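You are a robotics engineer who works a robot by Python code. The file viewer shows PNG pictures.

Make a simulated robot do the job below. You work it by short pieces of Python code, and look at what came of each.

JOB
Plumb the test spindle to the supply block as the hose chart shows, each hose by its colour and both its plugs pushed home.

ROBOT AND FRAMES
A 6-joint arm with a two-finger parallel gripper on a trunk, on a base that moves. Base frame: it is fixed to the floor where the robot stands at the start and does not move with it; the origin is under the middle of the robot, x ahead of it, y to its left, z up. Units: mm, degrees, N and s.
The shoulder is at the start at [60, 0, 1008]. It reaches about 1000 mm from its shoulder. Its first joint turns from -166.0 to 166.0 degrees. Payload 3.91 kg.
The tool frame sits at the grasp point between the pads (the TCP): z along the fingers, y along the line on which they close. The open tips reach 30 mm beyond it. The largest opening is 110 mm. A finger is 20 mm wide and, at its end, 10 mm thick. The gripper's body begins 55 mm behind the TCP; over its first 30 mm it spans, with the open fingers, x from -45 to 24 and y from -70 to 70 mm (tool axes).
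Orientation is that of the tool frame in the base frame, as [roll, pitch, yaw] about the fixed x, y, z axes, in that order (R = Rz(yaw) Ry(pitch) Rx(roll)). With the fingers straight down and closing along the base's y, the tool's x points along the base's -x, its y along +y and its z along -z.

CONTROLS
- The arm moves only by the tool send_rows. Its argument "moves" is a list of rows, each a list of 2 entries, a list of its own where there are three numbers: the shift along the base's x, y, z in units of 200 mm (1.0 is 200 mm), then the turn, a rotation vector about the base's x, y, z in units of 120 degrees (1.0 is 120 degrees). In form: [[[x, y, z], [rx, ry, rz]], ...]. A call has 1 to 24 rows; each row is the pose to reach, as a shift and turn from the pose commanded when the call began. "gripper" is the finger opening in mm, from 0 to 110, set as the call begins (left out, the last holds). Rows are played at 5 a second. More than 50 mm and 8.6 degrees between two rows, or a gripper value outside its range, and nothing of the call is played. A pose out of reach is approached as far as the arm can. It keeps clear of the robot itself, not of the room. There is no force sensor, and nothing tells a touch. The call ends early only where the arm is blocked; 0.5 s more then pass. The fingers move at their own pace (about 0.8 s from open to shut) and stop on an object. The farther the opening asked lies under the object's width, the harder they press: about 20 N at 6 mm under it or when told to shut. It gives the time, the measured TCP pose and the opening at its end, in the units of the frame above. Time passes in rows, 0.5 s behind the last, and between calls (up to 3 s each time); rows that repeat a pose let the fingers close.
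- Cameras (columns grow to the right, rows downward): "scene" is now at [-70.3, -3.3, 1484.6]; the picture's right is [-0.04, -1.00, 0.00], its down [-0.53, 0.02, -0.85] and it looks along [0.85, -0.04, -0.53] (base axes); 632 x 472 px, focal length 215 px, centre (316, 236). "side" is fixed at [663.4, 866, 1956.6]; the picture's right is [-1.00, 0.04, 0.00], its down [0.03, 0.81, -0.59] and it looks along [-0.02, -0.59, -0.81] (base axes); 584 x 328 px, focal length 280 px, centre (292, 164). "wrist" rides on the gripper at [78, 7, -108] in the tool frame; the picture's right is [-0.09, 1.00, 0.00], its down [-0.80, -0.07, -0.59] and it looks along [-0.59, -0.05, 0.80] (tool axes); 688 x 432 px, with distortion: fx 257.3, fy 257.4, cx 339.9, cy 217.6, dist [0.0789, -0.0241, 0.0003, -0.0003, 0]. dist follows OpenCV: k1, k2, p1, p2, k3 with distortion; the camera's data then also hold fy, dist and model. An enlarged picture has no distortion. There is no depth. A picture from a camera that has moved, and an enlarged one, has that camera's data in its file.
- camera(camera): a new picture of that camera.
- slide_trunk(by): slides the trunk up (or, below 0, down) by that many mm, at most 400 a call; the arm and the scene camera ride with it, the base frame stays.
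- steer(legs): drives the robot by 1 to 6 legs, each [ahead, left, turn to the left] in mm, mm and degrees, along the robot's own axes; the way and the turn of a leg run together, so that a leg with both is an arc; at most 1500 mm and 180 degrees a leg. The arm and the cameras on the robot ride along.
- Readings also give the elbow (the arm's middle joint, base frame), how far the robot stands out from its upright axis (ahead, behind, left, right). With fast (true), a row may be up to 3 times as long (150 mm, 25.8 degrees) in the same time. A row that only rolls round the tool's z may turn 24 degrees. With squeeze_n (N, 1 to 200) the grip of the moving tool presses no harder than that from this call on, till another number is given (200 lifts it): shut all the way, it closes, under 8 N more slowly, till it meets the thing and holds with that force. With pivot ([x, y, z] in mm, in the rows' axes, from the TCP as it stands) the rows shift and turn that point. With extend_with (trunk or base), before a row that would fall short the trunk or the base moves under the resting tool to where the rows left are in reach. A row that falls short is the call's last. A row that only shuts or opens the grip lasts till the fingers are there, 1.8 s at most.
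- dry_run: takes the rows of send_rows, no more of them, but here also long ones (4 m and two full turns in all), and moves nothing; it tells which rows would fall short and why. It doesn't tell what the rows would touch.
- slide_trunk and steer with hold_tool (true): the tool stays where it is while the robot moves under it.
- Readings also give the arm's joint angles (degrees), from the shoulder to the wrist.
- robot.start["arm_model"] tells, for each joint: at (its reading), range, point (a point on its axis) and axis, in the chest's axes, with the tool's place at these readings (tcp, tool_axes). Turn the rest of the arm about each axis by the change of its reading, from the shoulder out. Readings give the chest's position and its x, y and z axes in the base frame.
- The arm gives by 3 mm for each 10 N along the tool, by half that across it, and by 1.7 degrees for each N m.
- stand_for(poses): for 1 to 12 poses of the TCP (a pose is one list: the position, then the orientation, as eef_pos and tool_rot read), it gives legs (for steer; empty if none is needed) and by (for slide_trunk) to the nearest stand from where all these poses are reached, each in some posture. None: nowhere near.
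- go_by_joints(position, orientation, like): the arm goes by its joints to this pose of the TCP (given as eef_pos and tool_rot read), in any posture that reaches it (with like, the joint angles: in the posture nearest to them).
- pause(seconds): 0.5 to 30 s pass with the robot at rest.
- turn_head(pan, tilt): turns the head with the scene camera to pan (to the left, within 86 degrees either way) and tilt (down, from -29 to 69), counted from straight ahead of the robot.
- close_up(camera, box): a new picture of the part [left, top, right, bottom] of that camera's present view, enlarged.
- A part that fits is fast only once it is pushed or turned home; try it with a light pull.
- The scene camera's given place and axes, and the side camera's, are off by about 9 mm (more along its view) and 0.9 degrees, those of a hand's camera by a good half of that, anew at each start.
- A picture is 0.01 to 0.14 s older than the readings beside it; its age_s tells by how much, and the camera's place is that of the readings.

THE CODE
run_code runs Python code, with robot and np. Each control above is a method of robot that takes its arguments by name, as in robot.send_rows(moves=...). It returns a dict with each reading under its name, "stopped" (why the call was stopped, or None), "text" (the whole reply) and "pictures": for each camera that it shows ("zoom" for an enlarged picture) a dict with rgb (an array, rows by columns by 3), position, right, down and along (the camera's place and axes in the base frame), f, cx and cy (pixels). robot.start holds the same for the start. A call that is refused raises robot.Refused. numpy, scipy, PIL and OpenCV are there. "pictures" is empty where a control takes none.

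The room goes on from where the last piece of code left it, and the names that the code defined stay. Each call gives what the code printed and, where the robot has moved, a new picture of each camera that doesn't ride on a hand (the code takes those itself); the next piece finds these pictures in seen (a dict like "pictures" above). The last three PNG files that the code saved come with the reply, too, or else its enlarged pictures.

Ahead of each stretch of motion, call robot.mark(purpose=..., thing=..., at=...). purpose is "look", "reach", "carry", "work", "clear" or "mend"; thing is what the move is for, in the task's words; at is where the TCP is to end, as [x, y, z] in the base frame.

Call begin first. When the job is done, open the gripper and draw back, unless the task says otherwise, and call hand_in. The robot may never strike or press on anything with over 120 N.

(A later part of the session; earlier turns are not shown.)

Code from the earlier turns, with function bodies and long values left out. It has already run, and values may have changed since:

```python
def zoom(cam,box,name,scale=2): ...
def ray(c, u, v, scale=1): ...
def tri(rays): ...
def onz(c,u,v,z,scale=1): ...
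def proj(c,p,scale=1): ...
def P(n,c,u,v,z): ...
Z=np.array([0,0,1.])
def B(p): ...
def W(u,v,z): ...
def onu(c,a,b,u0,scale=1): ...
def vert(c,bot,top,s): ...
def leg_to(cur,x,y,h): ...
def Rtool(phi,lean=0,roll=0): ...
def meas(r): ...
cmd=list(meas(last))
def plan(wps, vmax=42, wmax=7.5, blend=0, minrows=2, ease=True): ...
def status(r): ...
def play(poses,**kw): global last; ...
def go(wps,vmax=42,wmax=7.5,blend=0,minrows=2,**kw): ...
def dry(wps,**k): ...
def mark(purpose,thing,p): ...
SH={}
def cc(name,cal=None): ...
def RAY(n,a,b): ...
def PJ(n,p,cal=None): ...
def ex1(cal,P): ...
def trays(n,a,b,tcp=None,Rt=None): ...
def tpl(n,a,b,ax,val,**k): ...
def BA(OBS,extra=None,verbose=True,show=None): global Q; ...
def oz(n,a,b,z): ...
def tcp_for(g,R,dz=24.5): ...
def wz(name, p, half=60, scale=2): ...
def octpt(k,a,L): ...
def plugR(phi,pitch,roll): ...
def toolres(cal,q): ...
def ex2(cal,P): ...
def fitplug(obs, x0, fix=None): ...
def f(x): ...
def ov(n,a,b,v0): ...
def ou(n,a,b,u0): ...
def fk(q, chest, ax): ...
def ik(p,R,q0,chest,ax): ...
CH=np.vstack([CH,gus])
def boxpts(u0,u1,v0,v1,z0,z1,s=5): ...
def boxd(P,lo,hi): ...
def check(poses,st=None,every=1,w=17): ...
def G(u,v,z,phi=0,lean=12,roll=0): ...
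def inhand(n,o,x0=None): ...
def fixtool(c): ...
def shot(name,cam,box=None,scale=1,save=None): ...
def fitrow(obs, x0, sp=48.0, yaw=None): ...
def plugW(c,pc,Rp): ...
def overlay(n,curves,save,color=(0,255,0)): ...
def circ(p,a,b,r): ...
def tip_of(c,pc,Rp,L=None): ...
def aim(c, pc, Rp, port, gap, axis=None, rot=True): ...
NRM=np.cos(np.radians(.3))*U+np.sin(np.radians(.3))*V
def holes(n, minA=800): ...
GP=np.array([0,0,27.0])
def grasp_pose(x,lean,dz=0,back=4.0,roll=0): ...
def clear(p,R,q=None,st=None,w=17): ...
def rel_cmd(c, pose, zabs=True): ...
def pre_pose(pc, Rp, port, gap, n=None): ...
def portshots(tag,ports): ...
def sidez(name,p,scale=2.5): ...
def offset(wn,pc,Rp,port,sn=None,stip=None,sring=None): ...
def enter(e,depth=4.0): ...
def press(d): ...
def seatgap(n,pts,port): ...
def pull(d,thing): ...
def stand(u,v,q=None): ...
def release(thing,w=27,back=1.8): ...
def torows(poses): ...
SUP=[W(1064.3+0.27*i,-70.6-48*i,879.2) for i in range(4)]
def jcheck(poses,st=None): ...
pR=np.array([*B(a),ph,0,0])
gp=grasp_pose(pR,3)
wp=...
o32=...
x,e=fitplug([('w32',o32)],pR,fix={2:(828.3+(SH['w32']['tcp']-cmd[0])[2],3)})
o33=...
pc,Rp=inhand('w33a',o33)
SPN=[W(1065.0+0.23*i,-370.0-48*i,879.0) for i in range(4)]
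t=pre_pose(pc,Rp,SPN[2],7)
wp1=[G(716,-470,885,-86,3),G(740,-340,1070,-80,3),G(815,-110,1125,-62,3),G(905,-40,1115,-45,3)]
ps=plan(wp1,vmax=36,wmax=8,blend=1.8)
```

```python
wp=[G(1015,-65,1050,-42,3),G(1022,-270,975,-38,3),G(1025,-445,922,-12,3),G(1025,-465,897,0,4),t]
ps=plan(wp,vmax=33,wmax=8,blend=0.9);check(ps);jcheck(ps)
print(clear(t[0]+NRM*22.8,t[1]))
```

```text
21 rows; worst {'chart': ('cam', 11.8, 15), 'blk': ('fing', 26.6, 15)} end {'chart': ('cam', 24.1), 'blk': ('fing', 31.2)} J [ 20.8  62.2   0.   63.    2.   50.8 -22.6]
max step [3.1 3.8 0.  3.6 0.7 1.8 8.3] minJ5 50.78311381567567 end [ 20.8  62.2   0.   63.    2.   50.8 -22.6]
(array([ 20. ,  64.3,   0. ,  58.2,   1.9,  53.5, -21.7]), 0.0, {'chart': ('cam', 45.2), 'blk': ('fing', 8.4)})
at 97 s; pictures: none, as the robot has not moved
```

```python
foot=W(938.5,-469,824);top=W(878,-469,1035);fr=W(759,-469,824)
CH=np.vstack([CH,[foot*a+top*b+fr*(1-a-b) for a in np.linspace(0,1,30) for b in np.linspace(0,1,30) if a+b<=1.0001]])
wp=[G(1015,-65,1050,-42,3),G(1022,-270,975,-38,3),G(1025,-440,920,-28,2),G(1026,-463,893,-8,3),t]
ps=plan(wp,vmax=33,wmax=7,blend=0.8);check(ps)
play(ps)
obs=portshots('w35',SPN);print(obs)
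shot('w35a','wrist',[275,155,419,245],2)
sidez('s35',SPN[2])
```

```text
23 rows; worst {'chart': ('cam', 21.9, 15), 'blk': ('fing', 23.6, 16)} end {'chart': ('cam', 22.2), 'blk': ('fing', 31.2)} J [ 20.8  62.2   0.   63.    2.   50.8 -22.6]
t 102.6 stopped None B [1022.1 -466.4  905.2] err(B) [-0.4  0.1 -0.6] roterr [-0.   0.2 -0.2] grip 15.7 J [20.5, 62.2, 0.0, 63.1, 1.8, 50.9, -22.2] trunk [-532.0, 8.0]
[('w35p1', 1, 681.2210083007812, 444.8614990234375), ('w35p3', 3, 663.505615234375, 446.3229248046875)]
at 103 s; pictures: scene, side, full.png, w35a.png, s35.png
```

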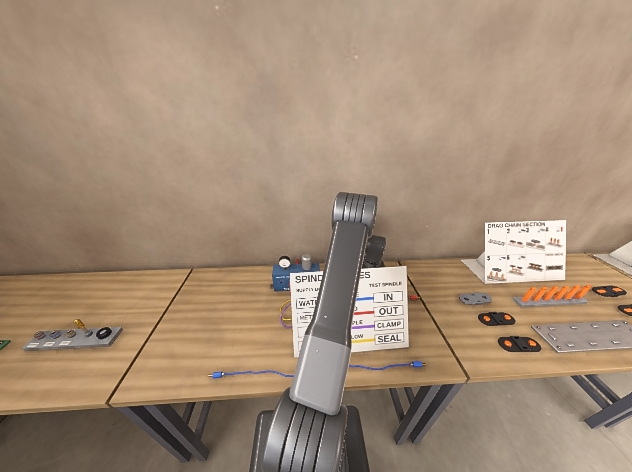

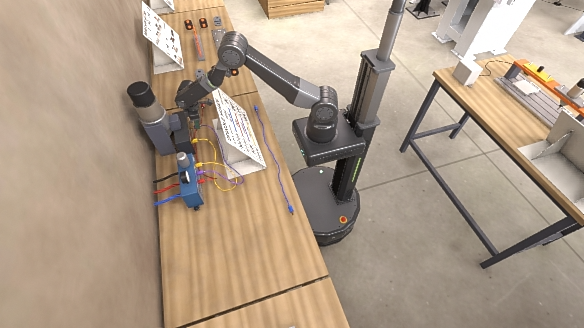

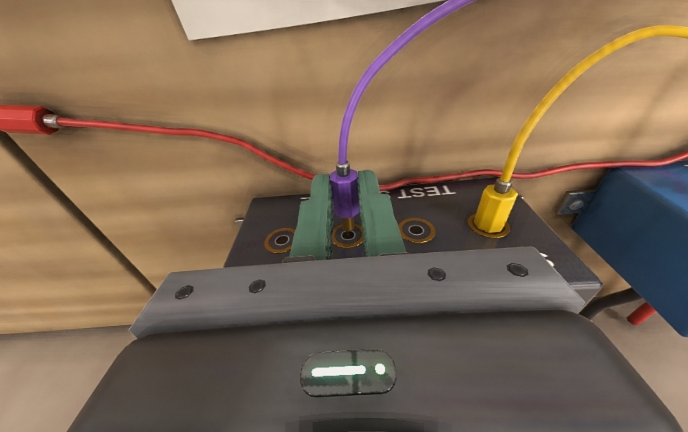

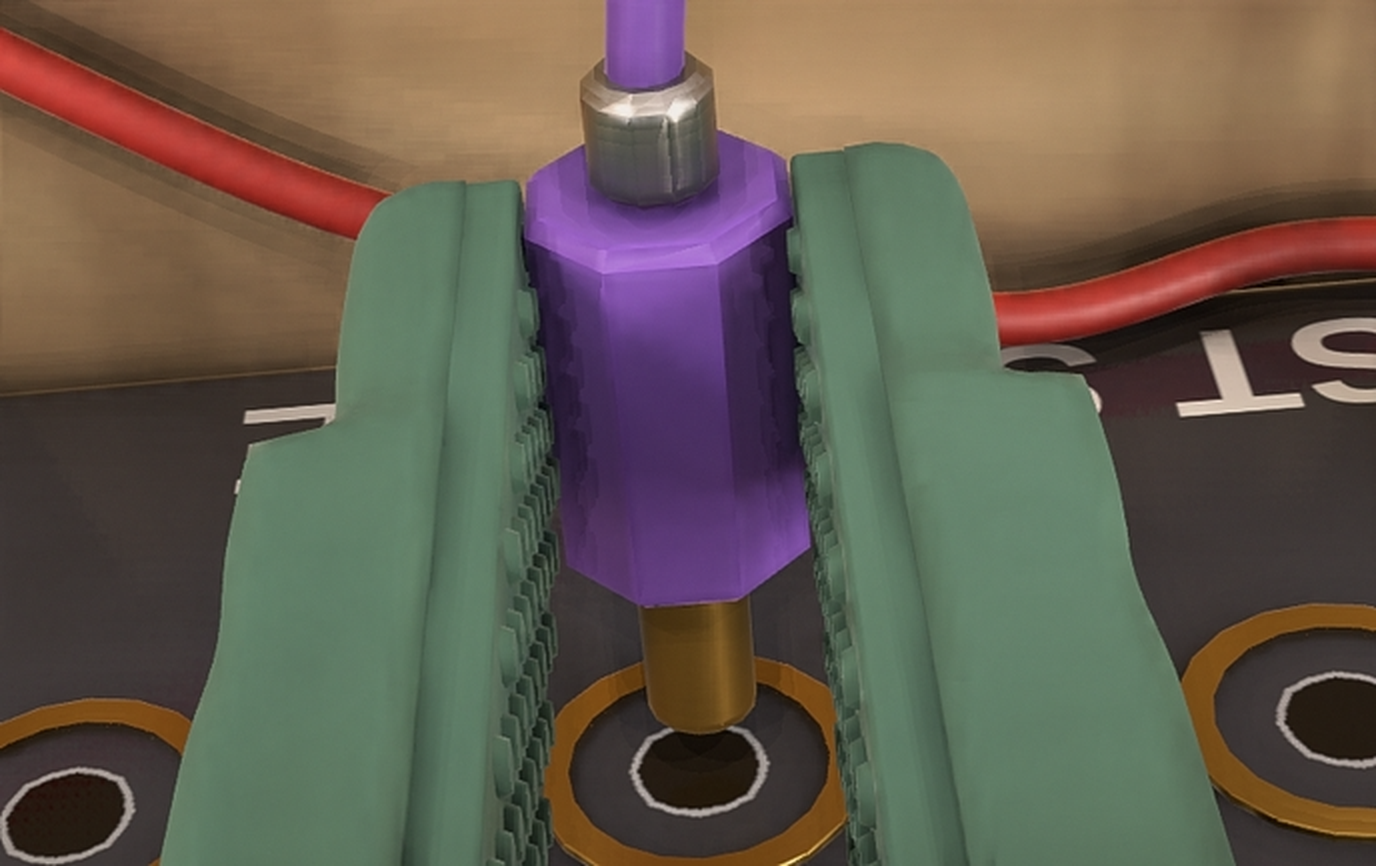

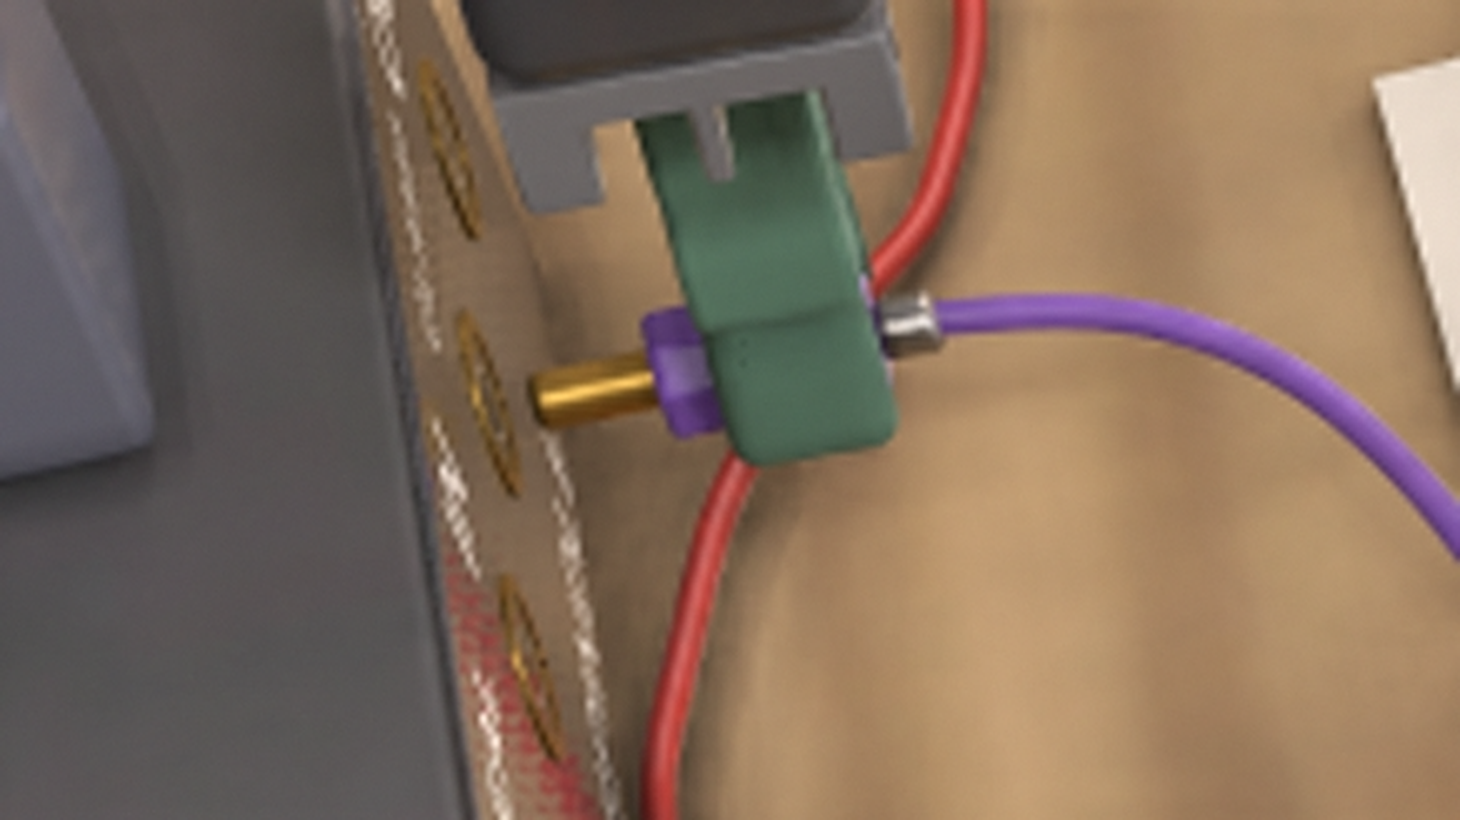

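```python
rw=fitrow(obs+[('w35a',2,699,769)],B(SPN[0]),yaw=(0.3,3))
o35=dict(rtl=(602,274),rtr=(719,264),ftl=(641,606),ftr=(745,597),ful=(566,567),fur=(809,545),rll=(527,180),rlr=(787,157),rul=(526,238))
pc,Rp=inhand('w35a',o35)
e0,e1=offset('w35a',pc,Rp,rw[2],'s35',(534,402),(489,403))
tip,ax=tip_of(SH['w35a'],pc,Rp)
print('tip px',PJ('w35a',tip-ax*0.7),'bottom',PJ('w35a',tip-ax*0.9+Z*3.7))
```

```text
row [1065.18, -371.1, 879.09, 0.25, 0.08] [-0.2  0.1 -0.2  0.2  0.3 -0.3  0.4 -0.1]
centre [-3.89, 0.11, 27.32] angles [4.14, 0.3, 0.34] axis [-0.997, -0.005, 0.072] rms 1.21
wrist only: tip-port [-6.11, 0.72, -0.47] axis [1.0, -0.001, -0.002]
side: depth shift 0.14 res [-1.6 -1.2] tip-port [-6.02, 0.72, -0.57]
tip px [702.6 697.2] bottom [704.4 730.2]
at 103 s; pictures: none, as the robot has not moved
```

```python
mark('work','purple hose, right plug into CLAMP',cmd[0]+NRM*23)
enter((e0+e1)/2)
shot('w36a','wrist',[290,178,405,250],1)
sidez('s36',SPN[2],1.5)
```

```text
t 103.9 stopped None B [1031.6 -466.3  907. ] err(B) [-1.   1.   0.6] roterr [-0.   0.3 -0.1] grip 15.7 J [20.3, 63.1, 0.0, 60.9, 1.8, 52.3, -21.9] trunk [-532.0, 8.0]
at 104 s; pictures: scene, side, w36a.png, s36.png
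```

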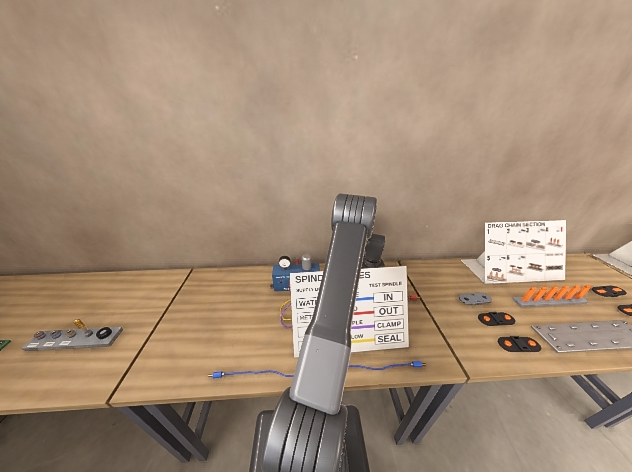

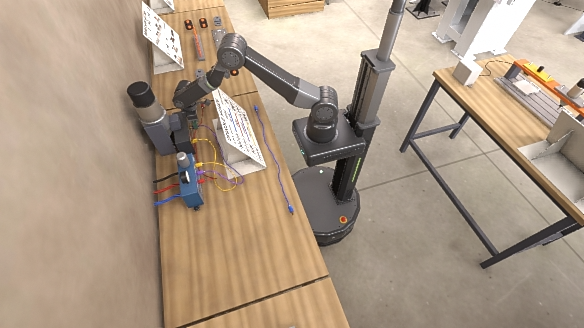

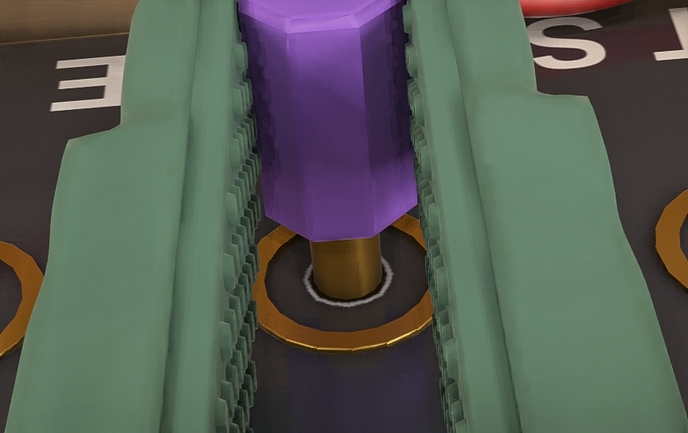

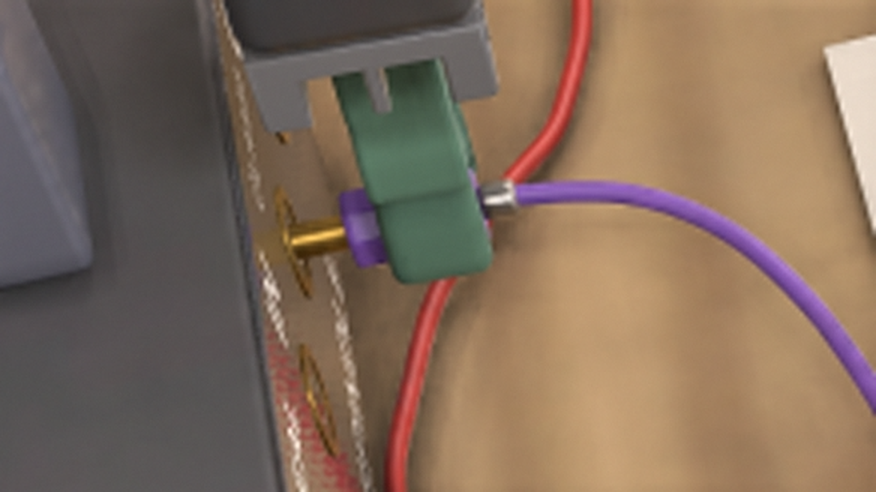

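```python
press(15.8)
shot('w37a','wrist',[290,178,405,250],1)
shot('w37F','wrist')
print(B(SH['w37a']['tcp']-cmd[0]))
```

```text
t 105.1 stopped None B [1044.3 -466.8  908.4] err(B) [-4.2  0.4  2. ] roterr [ 0.2  0.9 -0.2] grip 15.7 J [19.8, 64.5, 0.0, 57.6, 1.5, 54.7, -21.2] trunk [-532.0, 8.0]
[-2.9 -0.4  1. ]
at 105 s; pictures: scene, side, w37a.png, w37F.png
```

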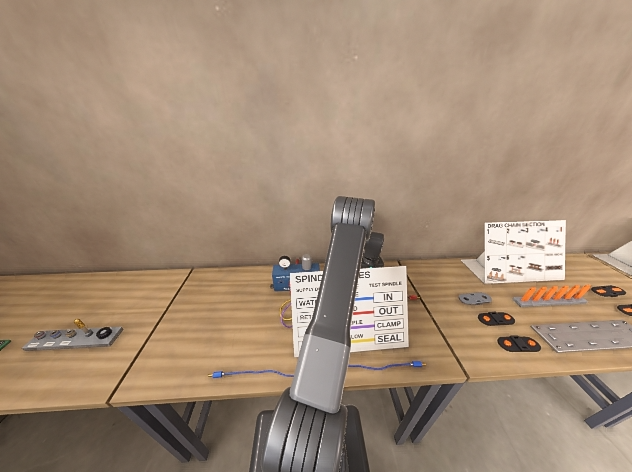

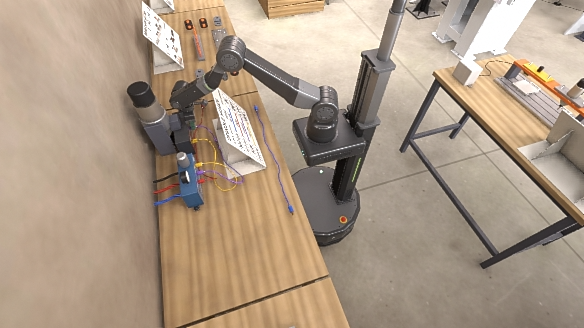

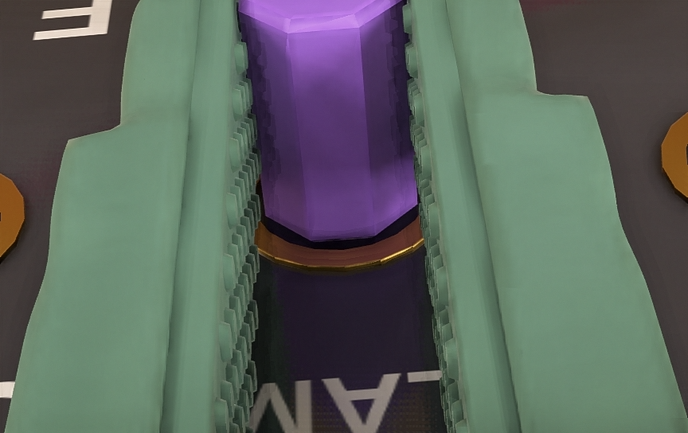

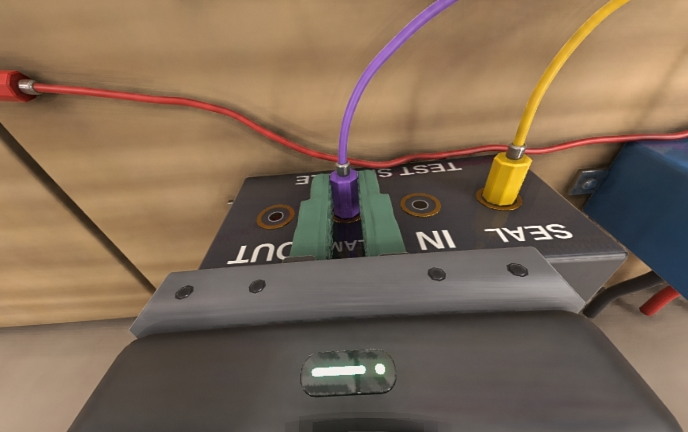

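```python
pull(5.8,'purple hose, right plug')
shot('w38a','wrist',[290,178,405,250],1)
print(B(SH['w38a']['tcp']-cmd[0]))
shot('s38','side',[160,85,310,220],2.5)
shot('h38','scene',[195,345,265,400],1.5)
bL=np.array([700.8,112.7,828.3,89.3,0,0])
gp=grasp_pose(bL,8,back=4.5)
wp=[G(1044,-466.5,905,0,3),G(1030,-400,945,0,0),G(1030,-150,950,0,0),G(970,0,945,20,3),G(770,95,915,75,7),grasp_pose(bL,8,40,back=4.5)]
ps=plan(wp,vmax=46,wmax=8,blend=1.0);check(ps,w=25);jcheck(ps+[gp])
```

```text
t 105.7 stopped None B [1044.  -466.7  908.1] err(B) [1.3 0.5 1.7] roterr [-0.1  0.3 -0.1] grip 15.7 J [19.9, 64.1, 0.0, 58.5, 1.6, 53.7, -21.3] trunk [-532.0, 8.0]
[ 1.6 -0.2  0.5]
22 rows; worst {'chart': ('cam', 18.3, 9), 'blk': ('fing', 11.6, 0)} end {'chart': ('cam', 169.3), 'blk': ('rail', 326.2)} J [-56.7  45.2   0.  111.   14.1  17.5 -46.1]
max step [4.8 6.4 0.  4.2 5.2 4.6 6.4] minJ5 12.905463548048841 end [-56.4  51.6   0.  109.5  19.3  12.9 -51.8]
at 106 s; pictures: scene, side, w38a.png, s38.png, h38.png
```

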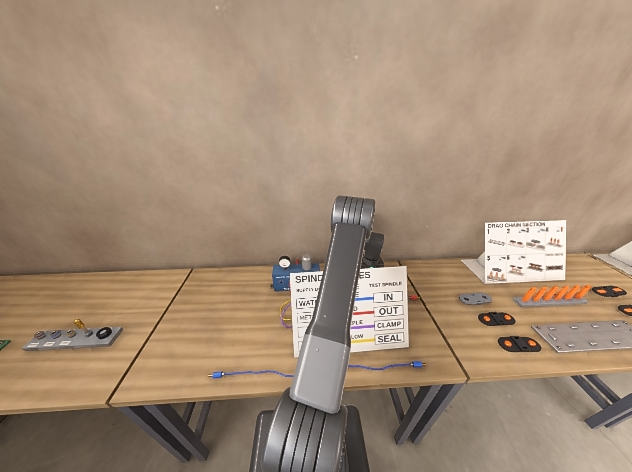

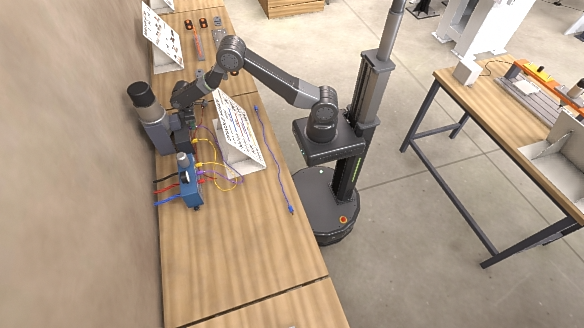

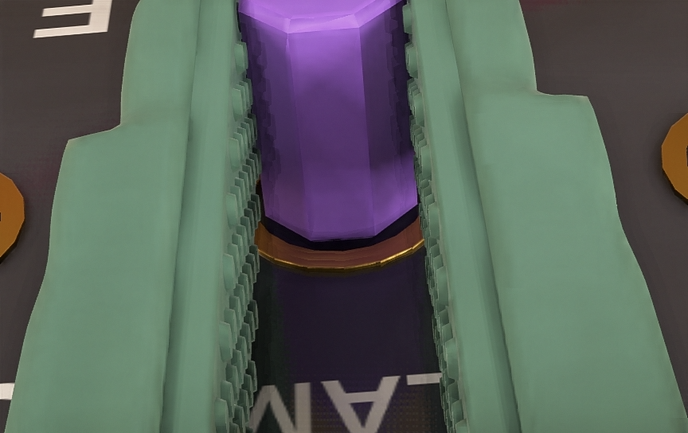

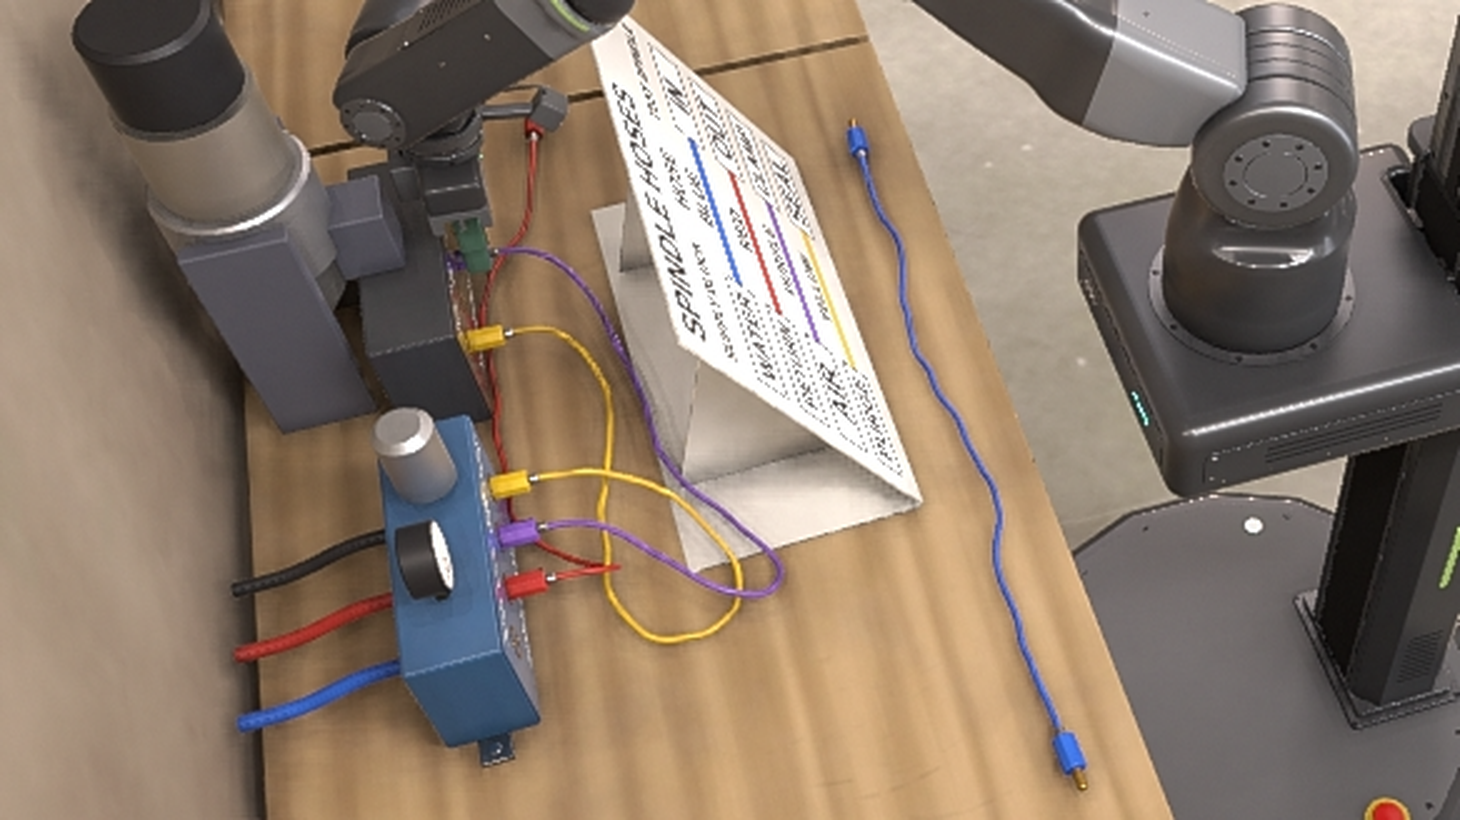

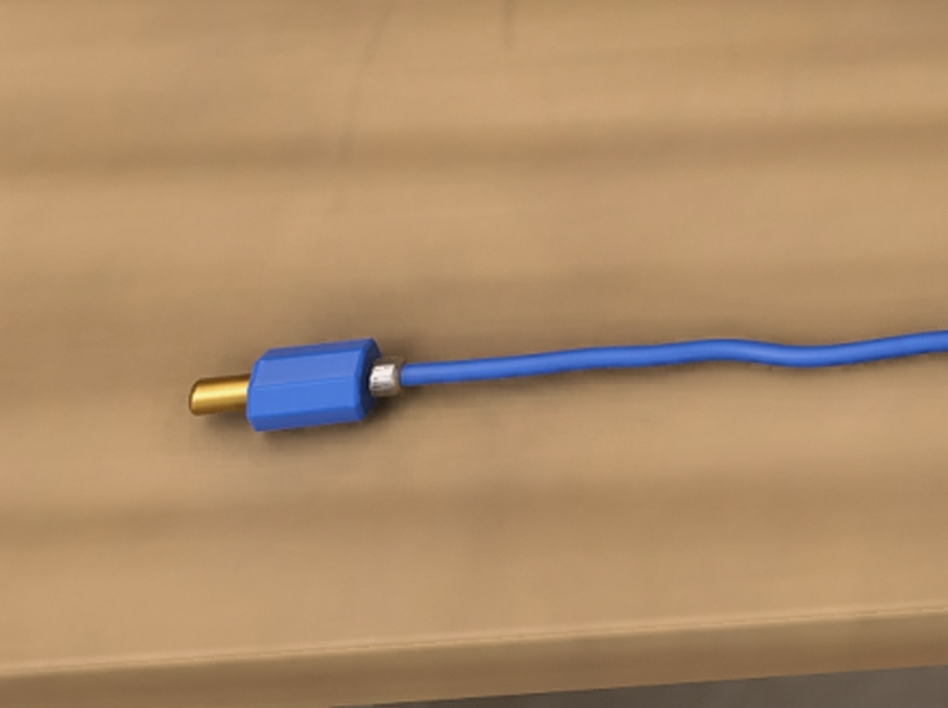

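```python
a=oz('h38',313,385,828.3);b=oz('h38',191,398,828.3);c_=oz('h38',401,375,828.3)
ph=np.degrees(np.arctan2(*(B(b-c_)[[1,0]])));print(B(a),ph)
bL=np.array([*B(a),ph,0,0]);gp=grasp_pose(bL,8,back=4.5)
wp[-1]=grasp_pose(bL,8,40,back=4.5)
release('purple hose, right plug',w=24,back=1.7)
mark('reach','blue hose, left plug',gp[0])
go(wp,vmax=44,wmax=8,blend=1.0)
wz('w39',W(*bL[:3]),50)
```

```text
[700.8 113.1 828.3] 92.84725919390587
t 106.7 stopped None B [1046.5 -466.3  906.1] err(B) [ 2.2  0.9 -0.3] roterr [-0.1  0.1  0.4] grip 23.7 J [19.9, 64.1, 0.0, 58.4, 1.7, 53.6, -21.9] trunk [-532.0, 8.0]
t 112.4 stopped None B [701.  105.2 895.6] err(B) [-0.2  0.4  0.6] roterr [-0.3 -0.3  0. ] grip 23.7 J [-56.2, 45.5, 0.0, 110.7, 14.7, 17.9, -50.8] trunk [-532.0, 8.0]
at 112 s; pictures: scene, side, tmp.png, w39.png
```

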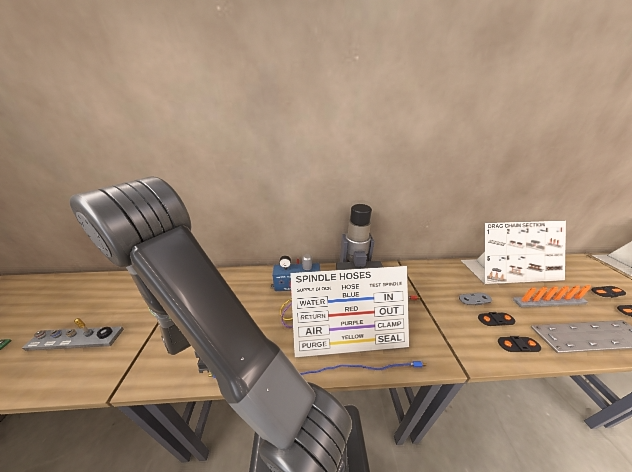

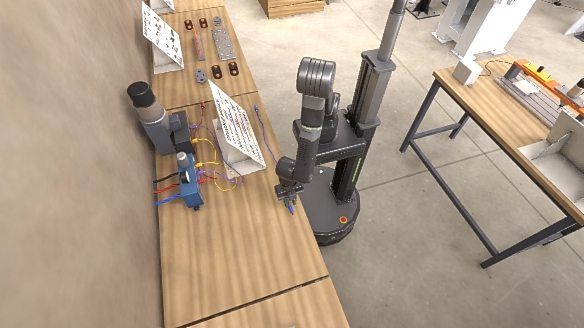

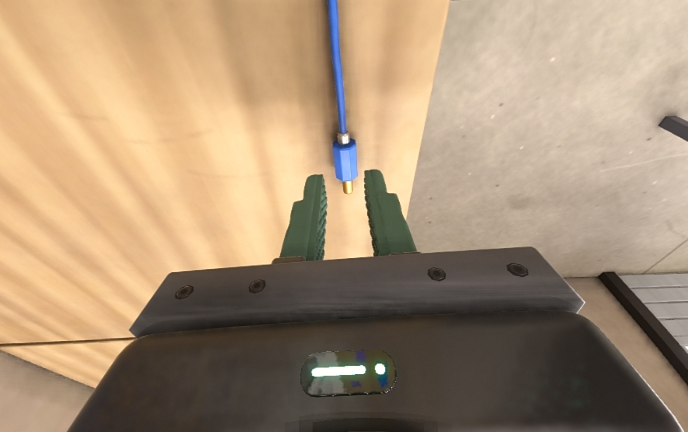

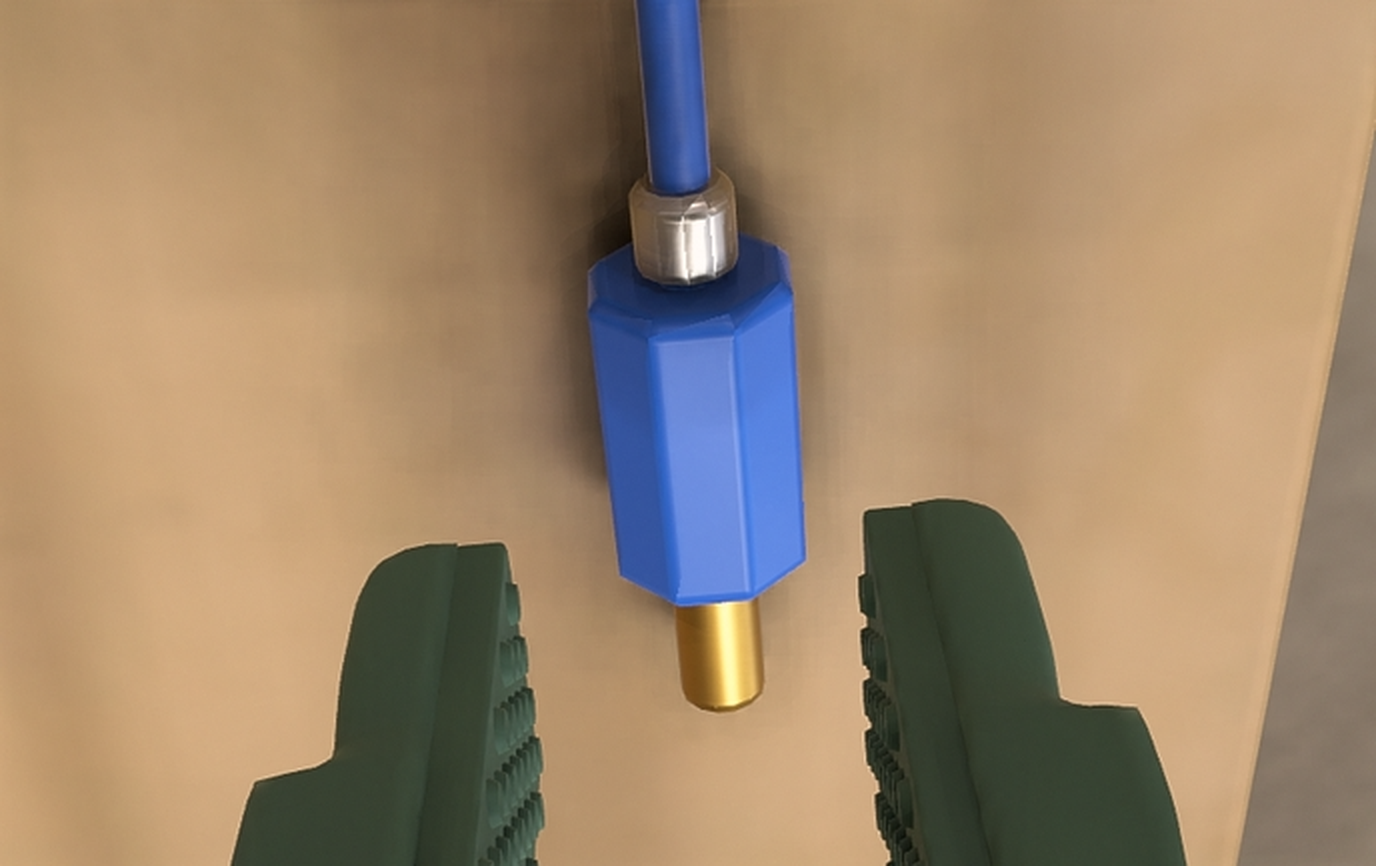

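```python
o39=dict(rtl=(649,342),rtr=(735,335),ftl=(677,607),ftr=(755,600),rul=(589,317),rur=(793,299),ful=(620,575),fur=(806,559),rll=(588,271),rlr=(788,254))
x,e=fitplug([('w39',o39)],bL);print(x,e,B(SH['w39']['tcp']-cmd[0]))
x,e=fitplug([('w39',o39)],bL,fix={2:(828.3+(SH['w39']['tcp']-cmd[0])[2],3)});print(x,e)
x[2]=828.3-1.0
t=rel_cmd(SH['w39'],grasp_pose(x,8,back=4.5));print(B(t[0]))
mark('reach','blue hose, left plug',t[0])
go([t],vmax=16)
play([tuple(cmd)]*2,gripper=0)
shot('w40a','wrist',[275,155,419,245],2)
```

```text
[699.8 112.4 828.5  92.9  -2.3  -0. ] 0.8901316328930409 [ 0.2 -0.3 -0.8]
[699.8 112.9 827.9  92.9  -2.   -0. ] 0.9708030291486692
[700.  104.9 854. ]
t 113.7 stopped None B [701.8 104.5 853.2] err(B) [ 1.8 -0.4 -0.8] roterr [-0.3 -0.3 -0. ] grip 23.7 J [-56.0, 52.0, 0.0, 109.3, 20.1, 13.2, -56.5] trunk [-532.0, 8.0]
t 114.7 stopped None B [701.6 104.3 853.2] err(B) [ 1.6 -0.6 -0.8] roterr [-0.4 -0.2 -0. ] grip 15.6 J [-56.0, 52.0, 0.0, 109.3, 20.0, 13.2, -56.5] trunk [-532.0, 8.0]
at 115 s; pictures: scene, side, w40a.png
```

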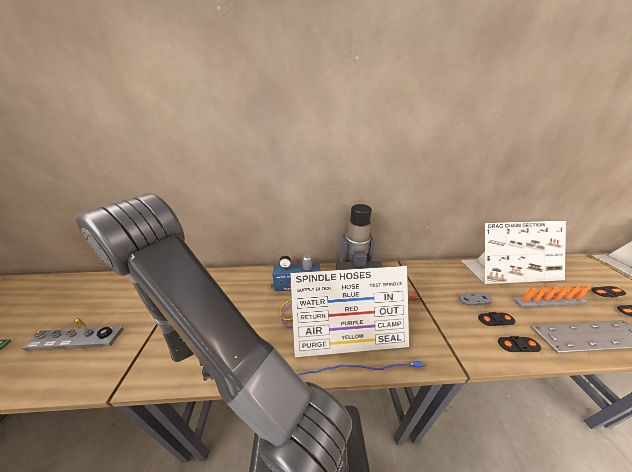

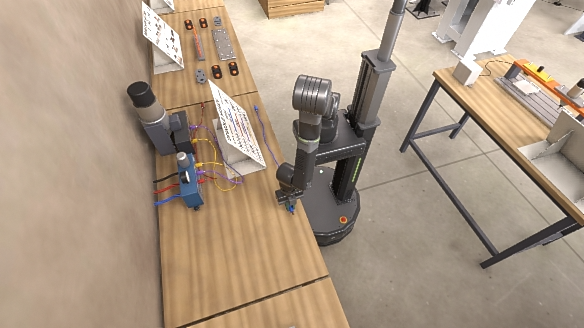

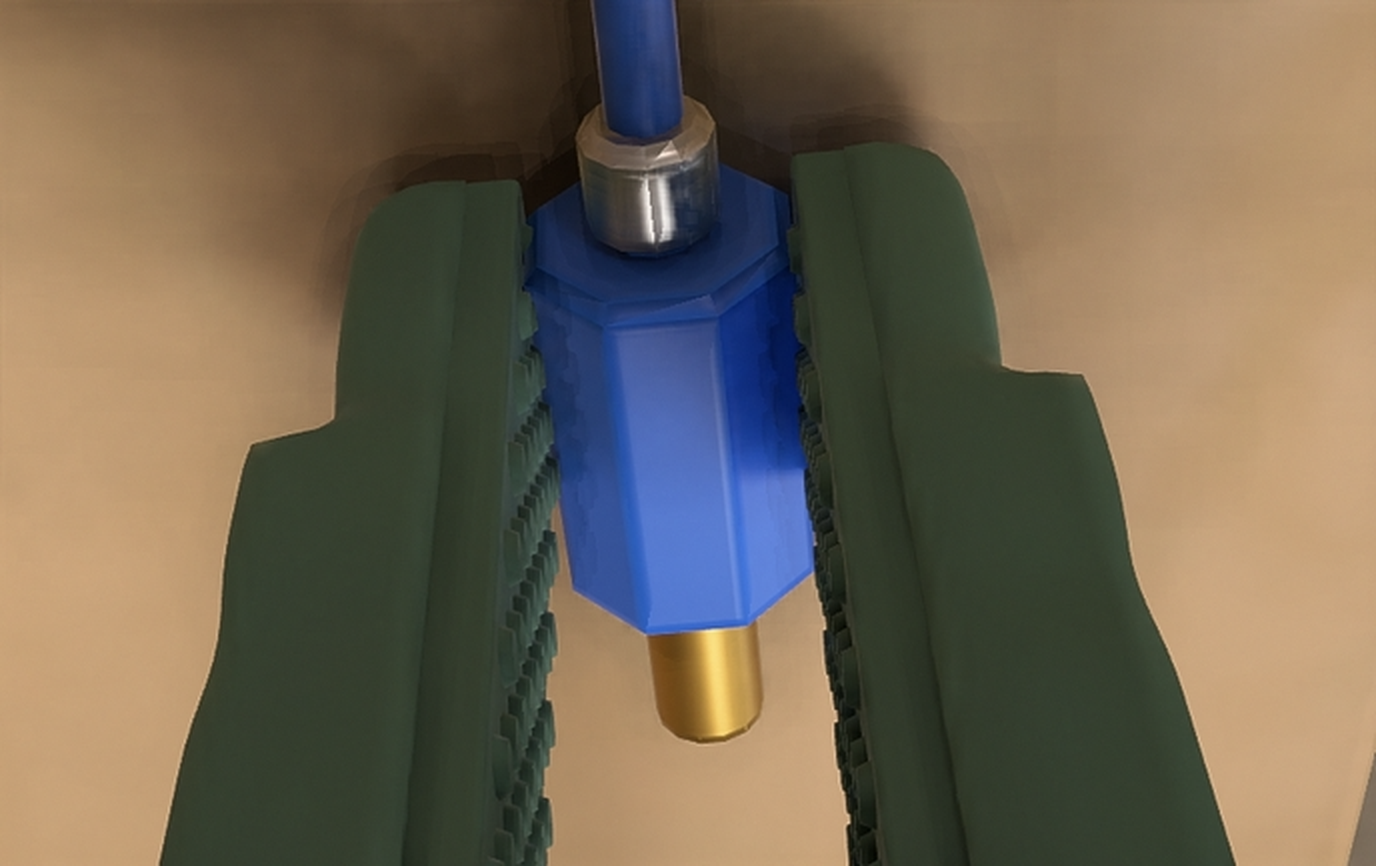

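```python
o40=dict(rtl=(603,329),rtr=(721,319),ftl=(647,636),ftr=(751,626),ful=(573,590),fur=(813,570),rll=(527,218),rlr=(787,194),rul=(527,285))
pc,Rp=inhand('w40a',o40)
t=pre_pose(pc,Rp,SUP[0],7)
print(clear(t[0]+NRM*22.8,t[1],q=[-18,56,0,80,-3,36,20]))
wp=[G(706,114,862,90,8),G(810,105,890,55,8),G(990,-25,903,6,8),t]
ps=plan(wp,vmax=28,wmax=8,blend=1.5);check(ps);jcheck(ps)
mark('carry','blue hose, left plug to WATER',t[0]+NRM*22.8)
play(ps)
obs=portshots('w41',SUP);print(obs)
shot('w41a','wrist',[275,155,419,245],2)
sidez('s41',SUP[0])
```

```text
centre [-5.21, 0.18, 25.47] angles [8.61, -0.44, -0.03] axis [-0.989, 0.008, 0.15] rms 1.2
(array([-18.1,  57.6,   0. ,  76.1,  -4.1,  38.1,  20.6]), 0.0, {'chart': ('fore', 75.7), 'blk': ('fing', 9.6)})
18 rows; worst {'chart': ('flange', 63.2, 16), 'blk': ('fing', 32.3, 17)} end {'chart': ('flange', 63.5), 'blk': ('fing', 32.3)} J [-18.9  55.8   0.   80.8  -4.6  35.3  21.8]
max step [3.  2.5 0.  2.7 3.5 2.1 8.3] minJ5 14.13351457509127 end [-18.9  55.8   0.   80.8  -4.6  35.3  21.8]
t 118.8 stopped None B [1019.3  -72.5  903.5] err(B) [ 1.  -1.2 -0.1] roterr [-0.   0.1  0.2] grip 15.5 J [-18.7, 56.1, 0.0, 80.3, -4.4, 35.5, 21.4] trunk [-532.0, 8.0]
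[]
at 119 s; pictures: scene, side, full.png, w41a.png, s41.png
```

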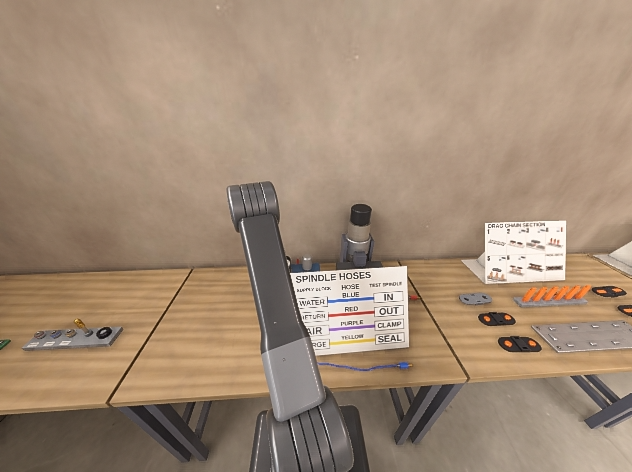

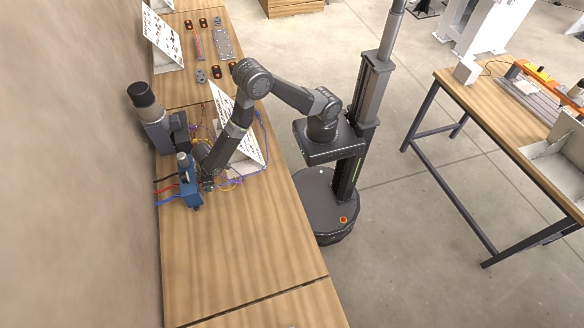

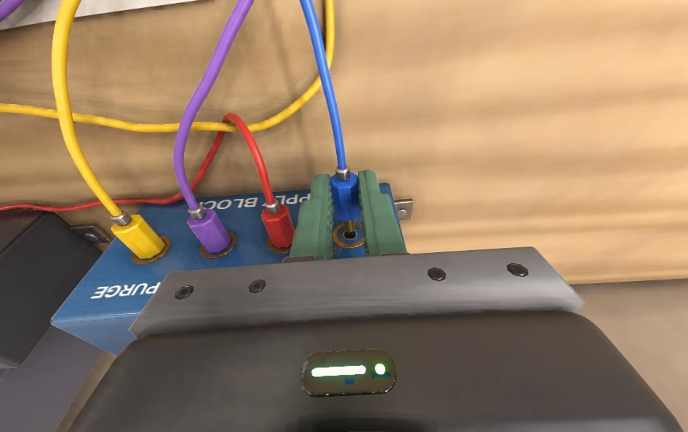

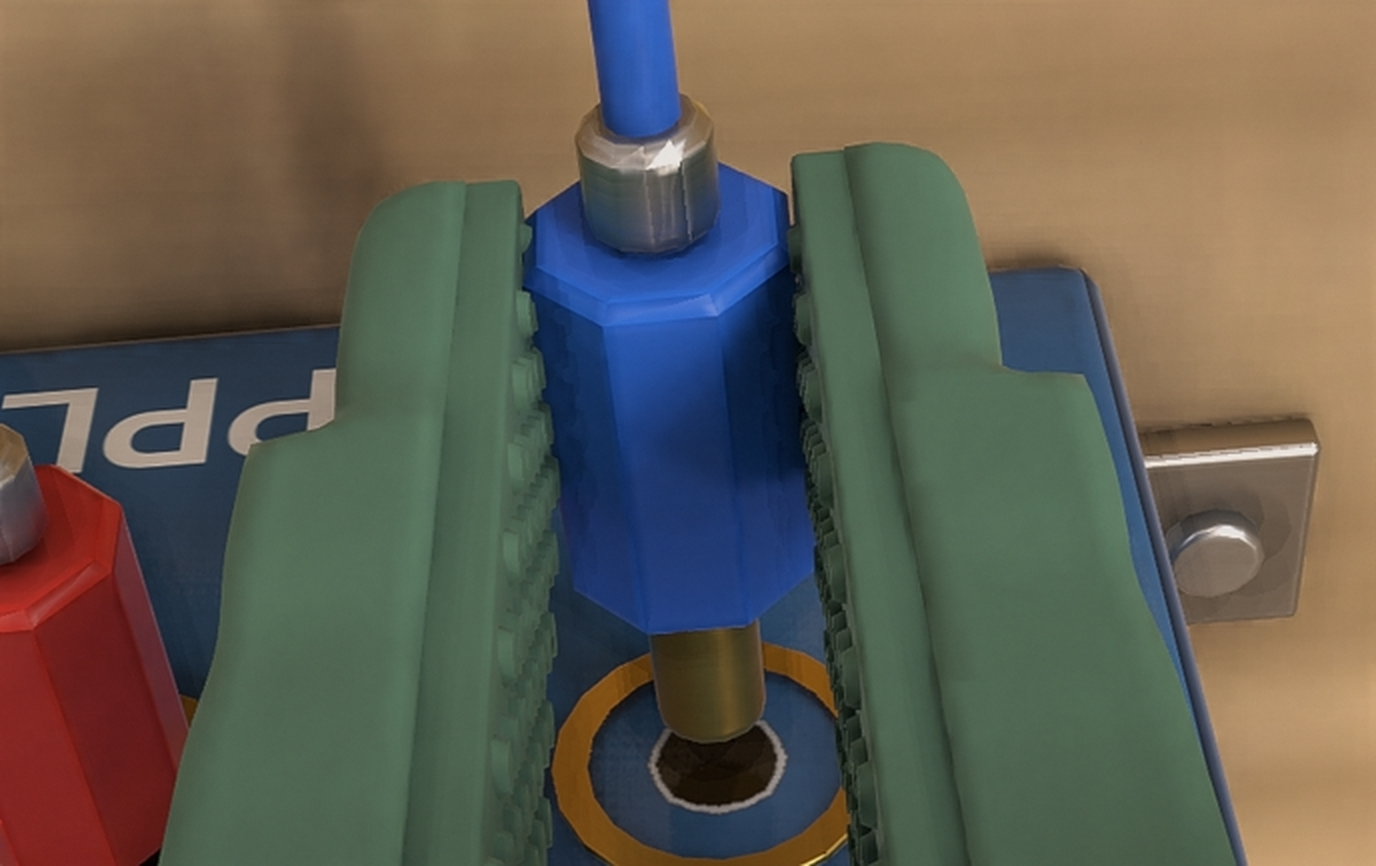

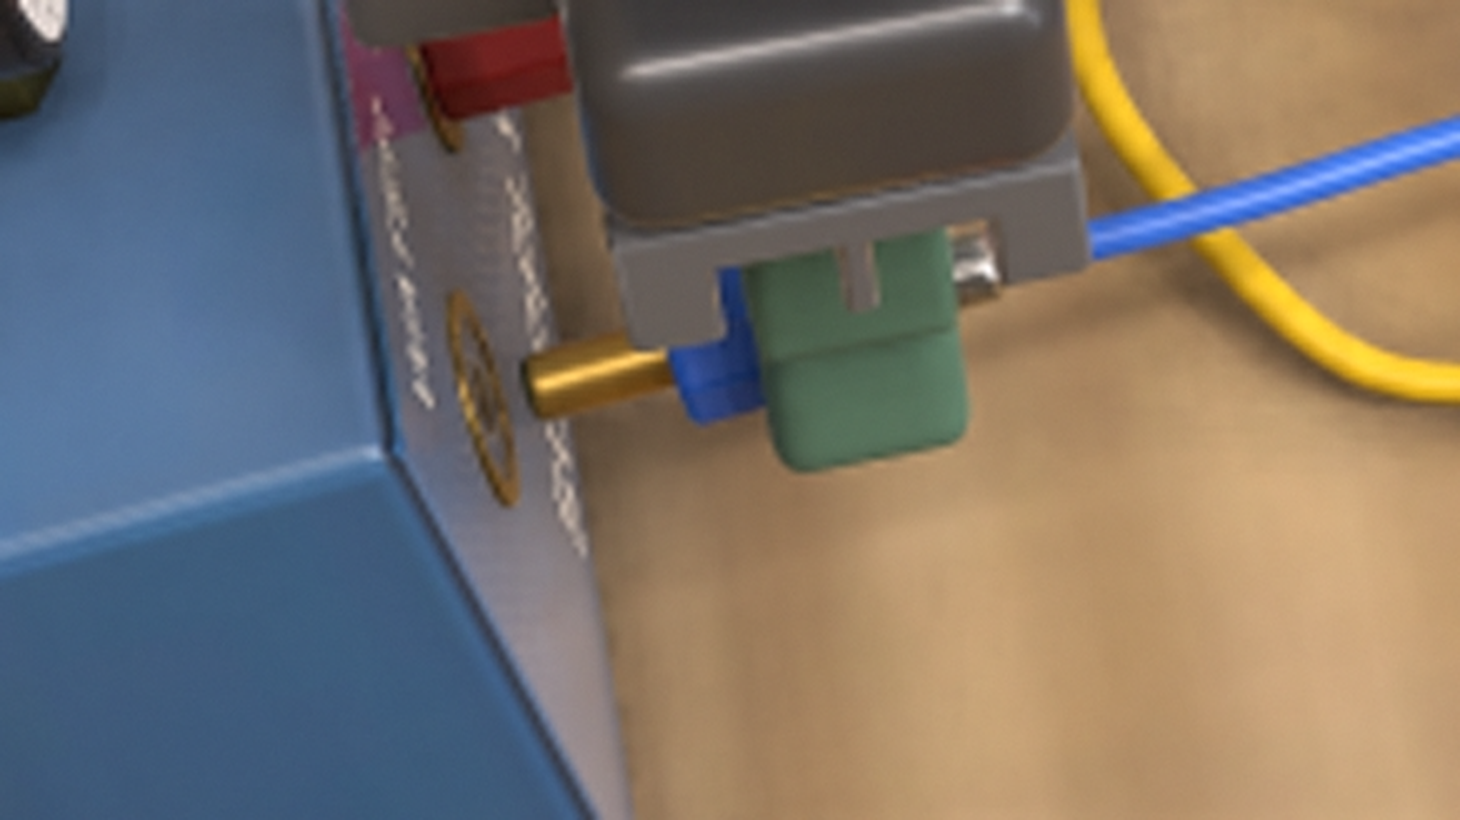

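```python
def port_on_ray(n,a,b,guess):
    o,d=RAY(n,a,b);return o+d*((guess-o)@d)
pw=port_on_ray('w41a',718,763,W(1064.7,-70.3,878.9));print(B(pw))
o41=dict(rtl=(603,327),rtr=(721,317),ftl=(648,636),ftr=(753,626),ful=(574,590),fur=(814,570),rll=(526,217),rlr=(787,193),rul=(526,284))
pc,Rp=inhand('w41a',o41)
e0,e1=offset('w41a',pc,Rp,pw,'s41',(529,390),(483,399))
tip,ax=tip_of(SH['w41a'],pc,Rp)
print('tip px',PJ('w41a',tip-ax*0.7),'bottom',PJ('w41a',tip-ax*0.9+Z*3.7))
```

```text
[1065.1  -70.8  879.3]
centre [-5.01, 0.22, 25.23] angles [8.38, -0.61, 0.02] axis [-0.989, 0.011, 0.146] rms 1.27
wrist only: tip-port [-5.43, -0.13, -0.27] axis [1.0, 0.02, 0.001]
side: depth shift -0.04 res [-2.  -2.2] tip-port [-5.46, -0.13, -0.25]
tip px [711.3 705.3] bottom [713.5 741.3]
at 119 s; pictures: none, as the robot has not moved
```

```python
mark('work','blue hose, left plug into WATER',cmd[0]+NRM*22)
enter(e1)
shot('w42a','wrist',[290,178,405,250],1)
sidez('s42',SUP[0],1.5)
```

```text
t 120.0 stopped None B [1028.3  -71.3  903.6] err(B) [ 0.6 -0.2 -0.3] roterr [-0.   0.2  0.2] grip 15.9 J [-18.5, 56.7, 0.0, 78.4, -4.3, 36.8, 21.0] trunk [-532.0, 8.0]
at 120 s; pictures: scene, side, w42a.png, s42.png
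```

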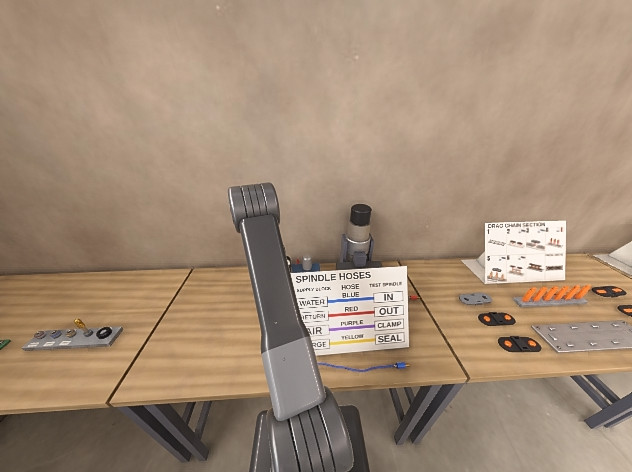

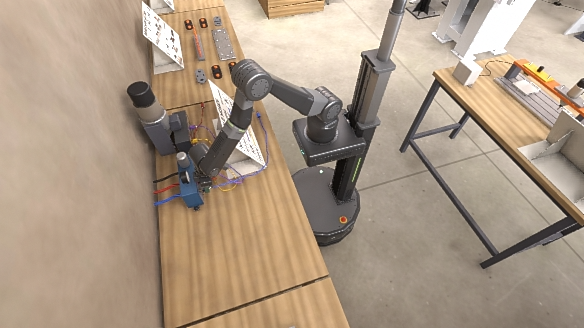

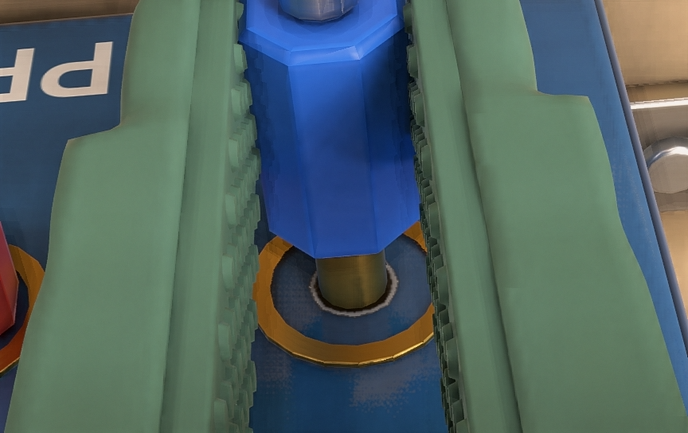

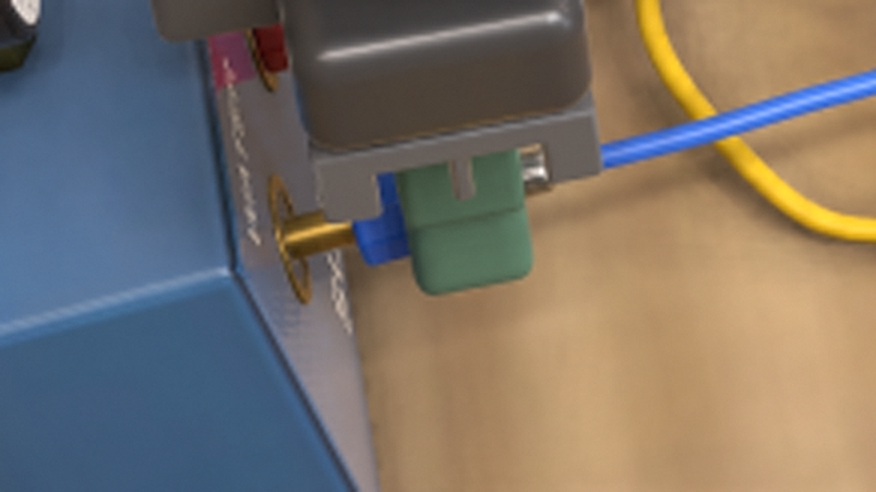

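```python
press(15.8)
shot('w43a','wrist',[290,178,405,250],1)
shot('w43F','wrist')
print(B(SH['w43a']['tcp']-cmd[0]))
```

```text
t 121.2 stopped None B [1041.1  -71.8  904. ] err(B) [-2.4 -0.8  0.1] roterr [0.1 0.5 0. ] grip 15.9 J [-18.0, 58.0, 0.0, 75.4, -3.8, 39.0, 20.1] trunk [-532.0, 8.0]
[-1.6 -0.2  1.2]
at 121 s; pictures: scene, side, w43a.png, w43F.png
```

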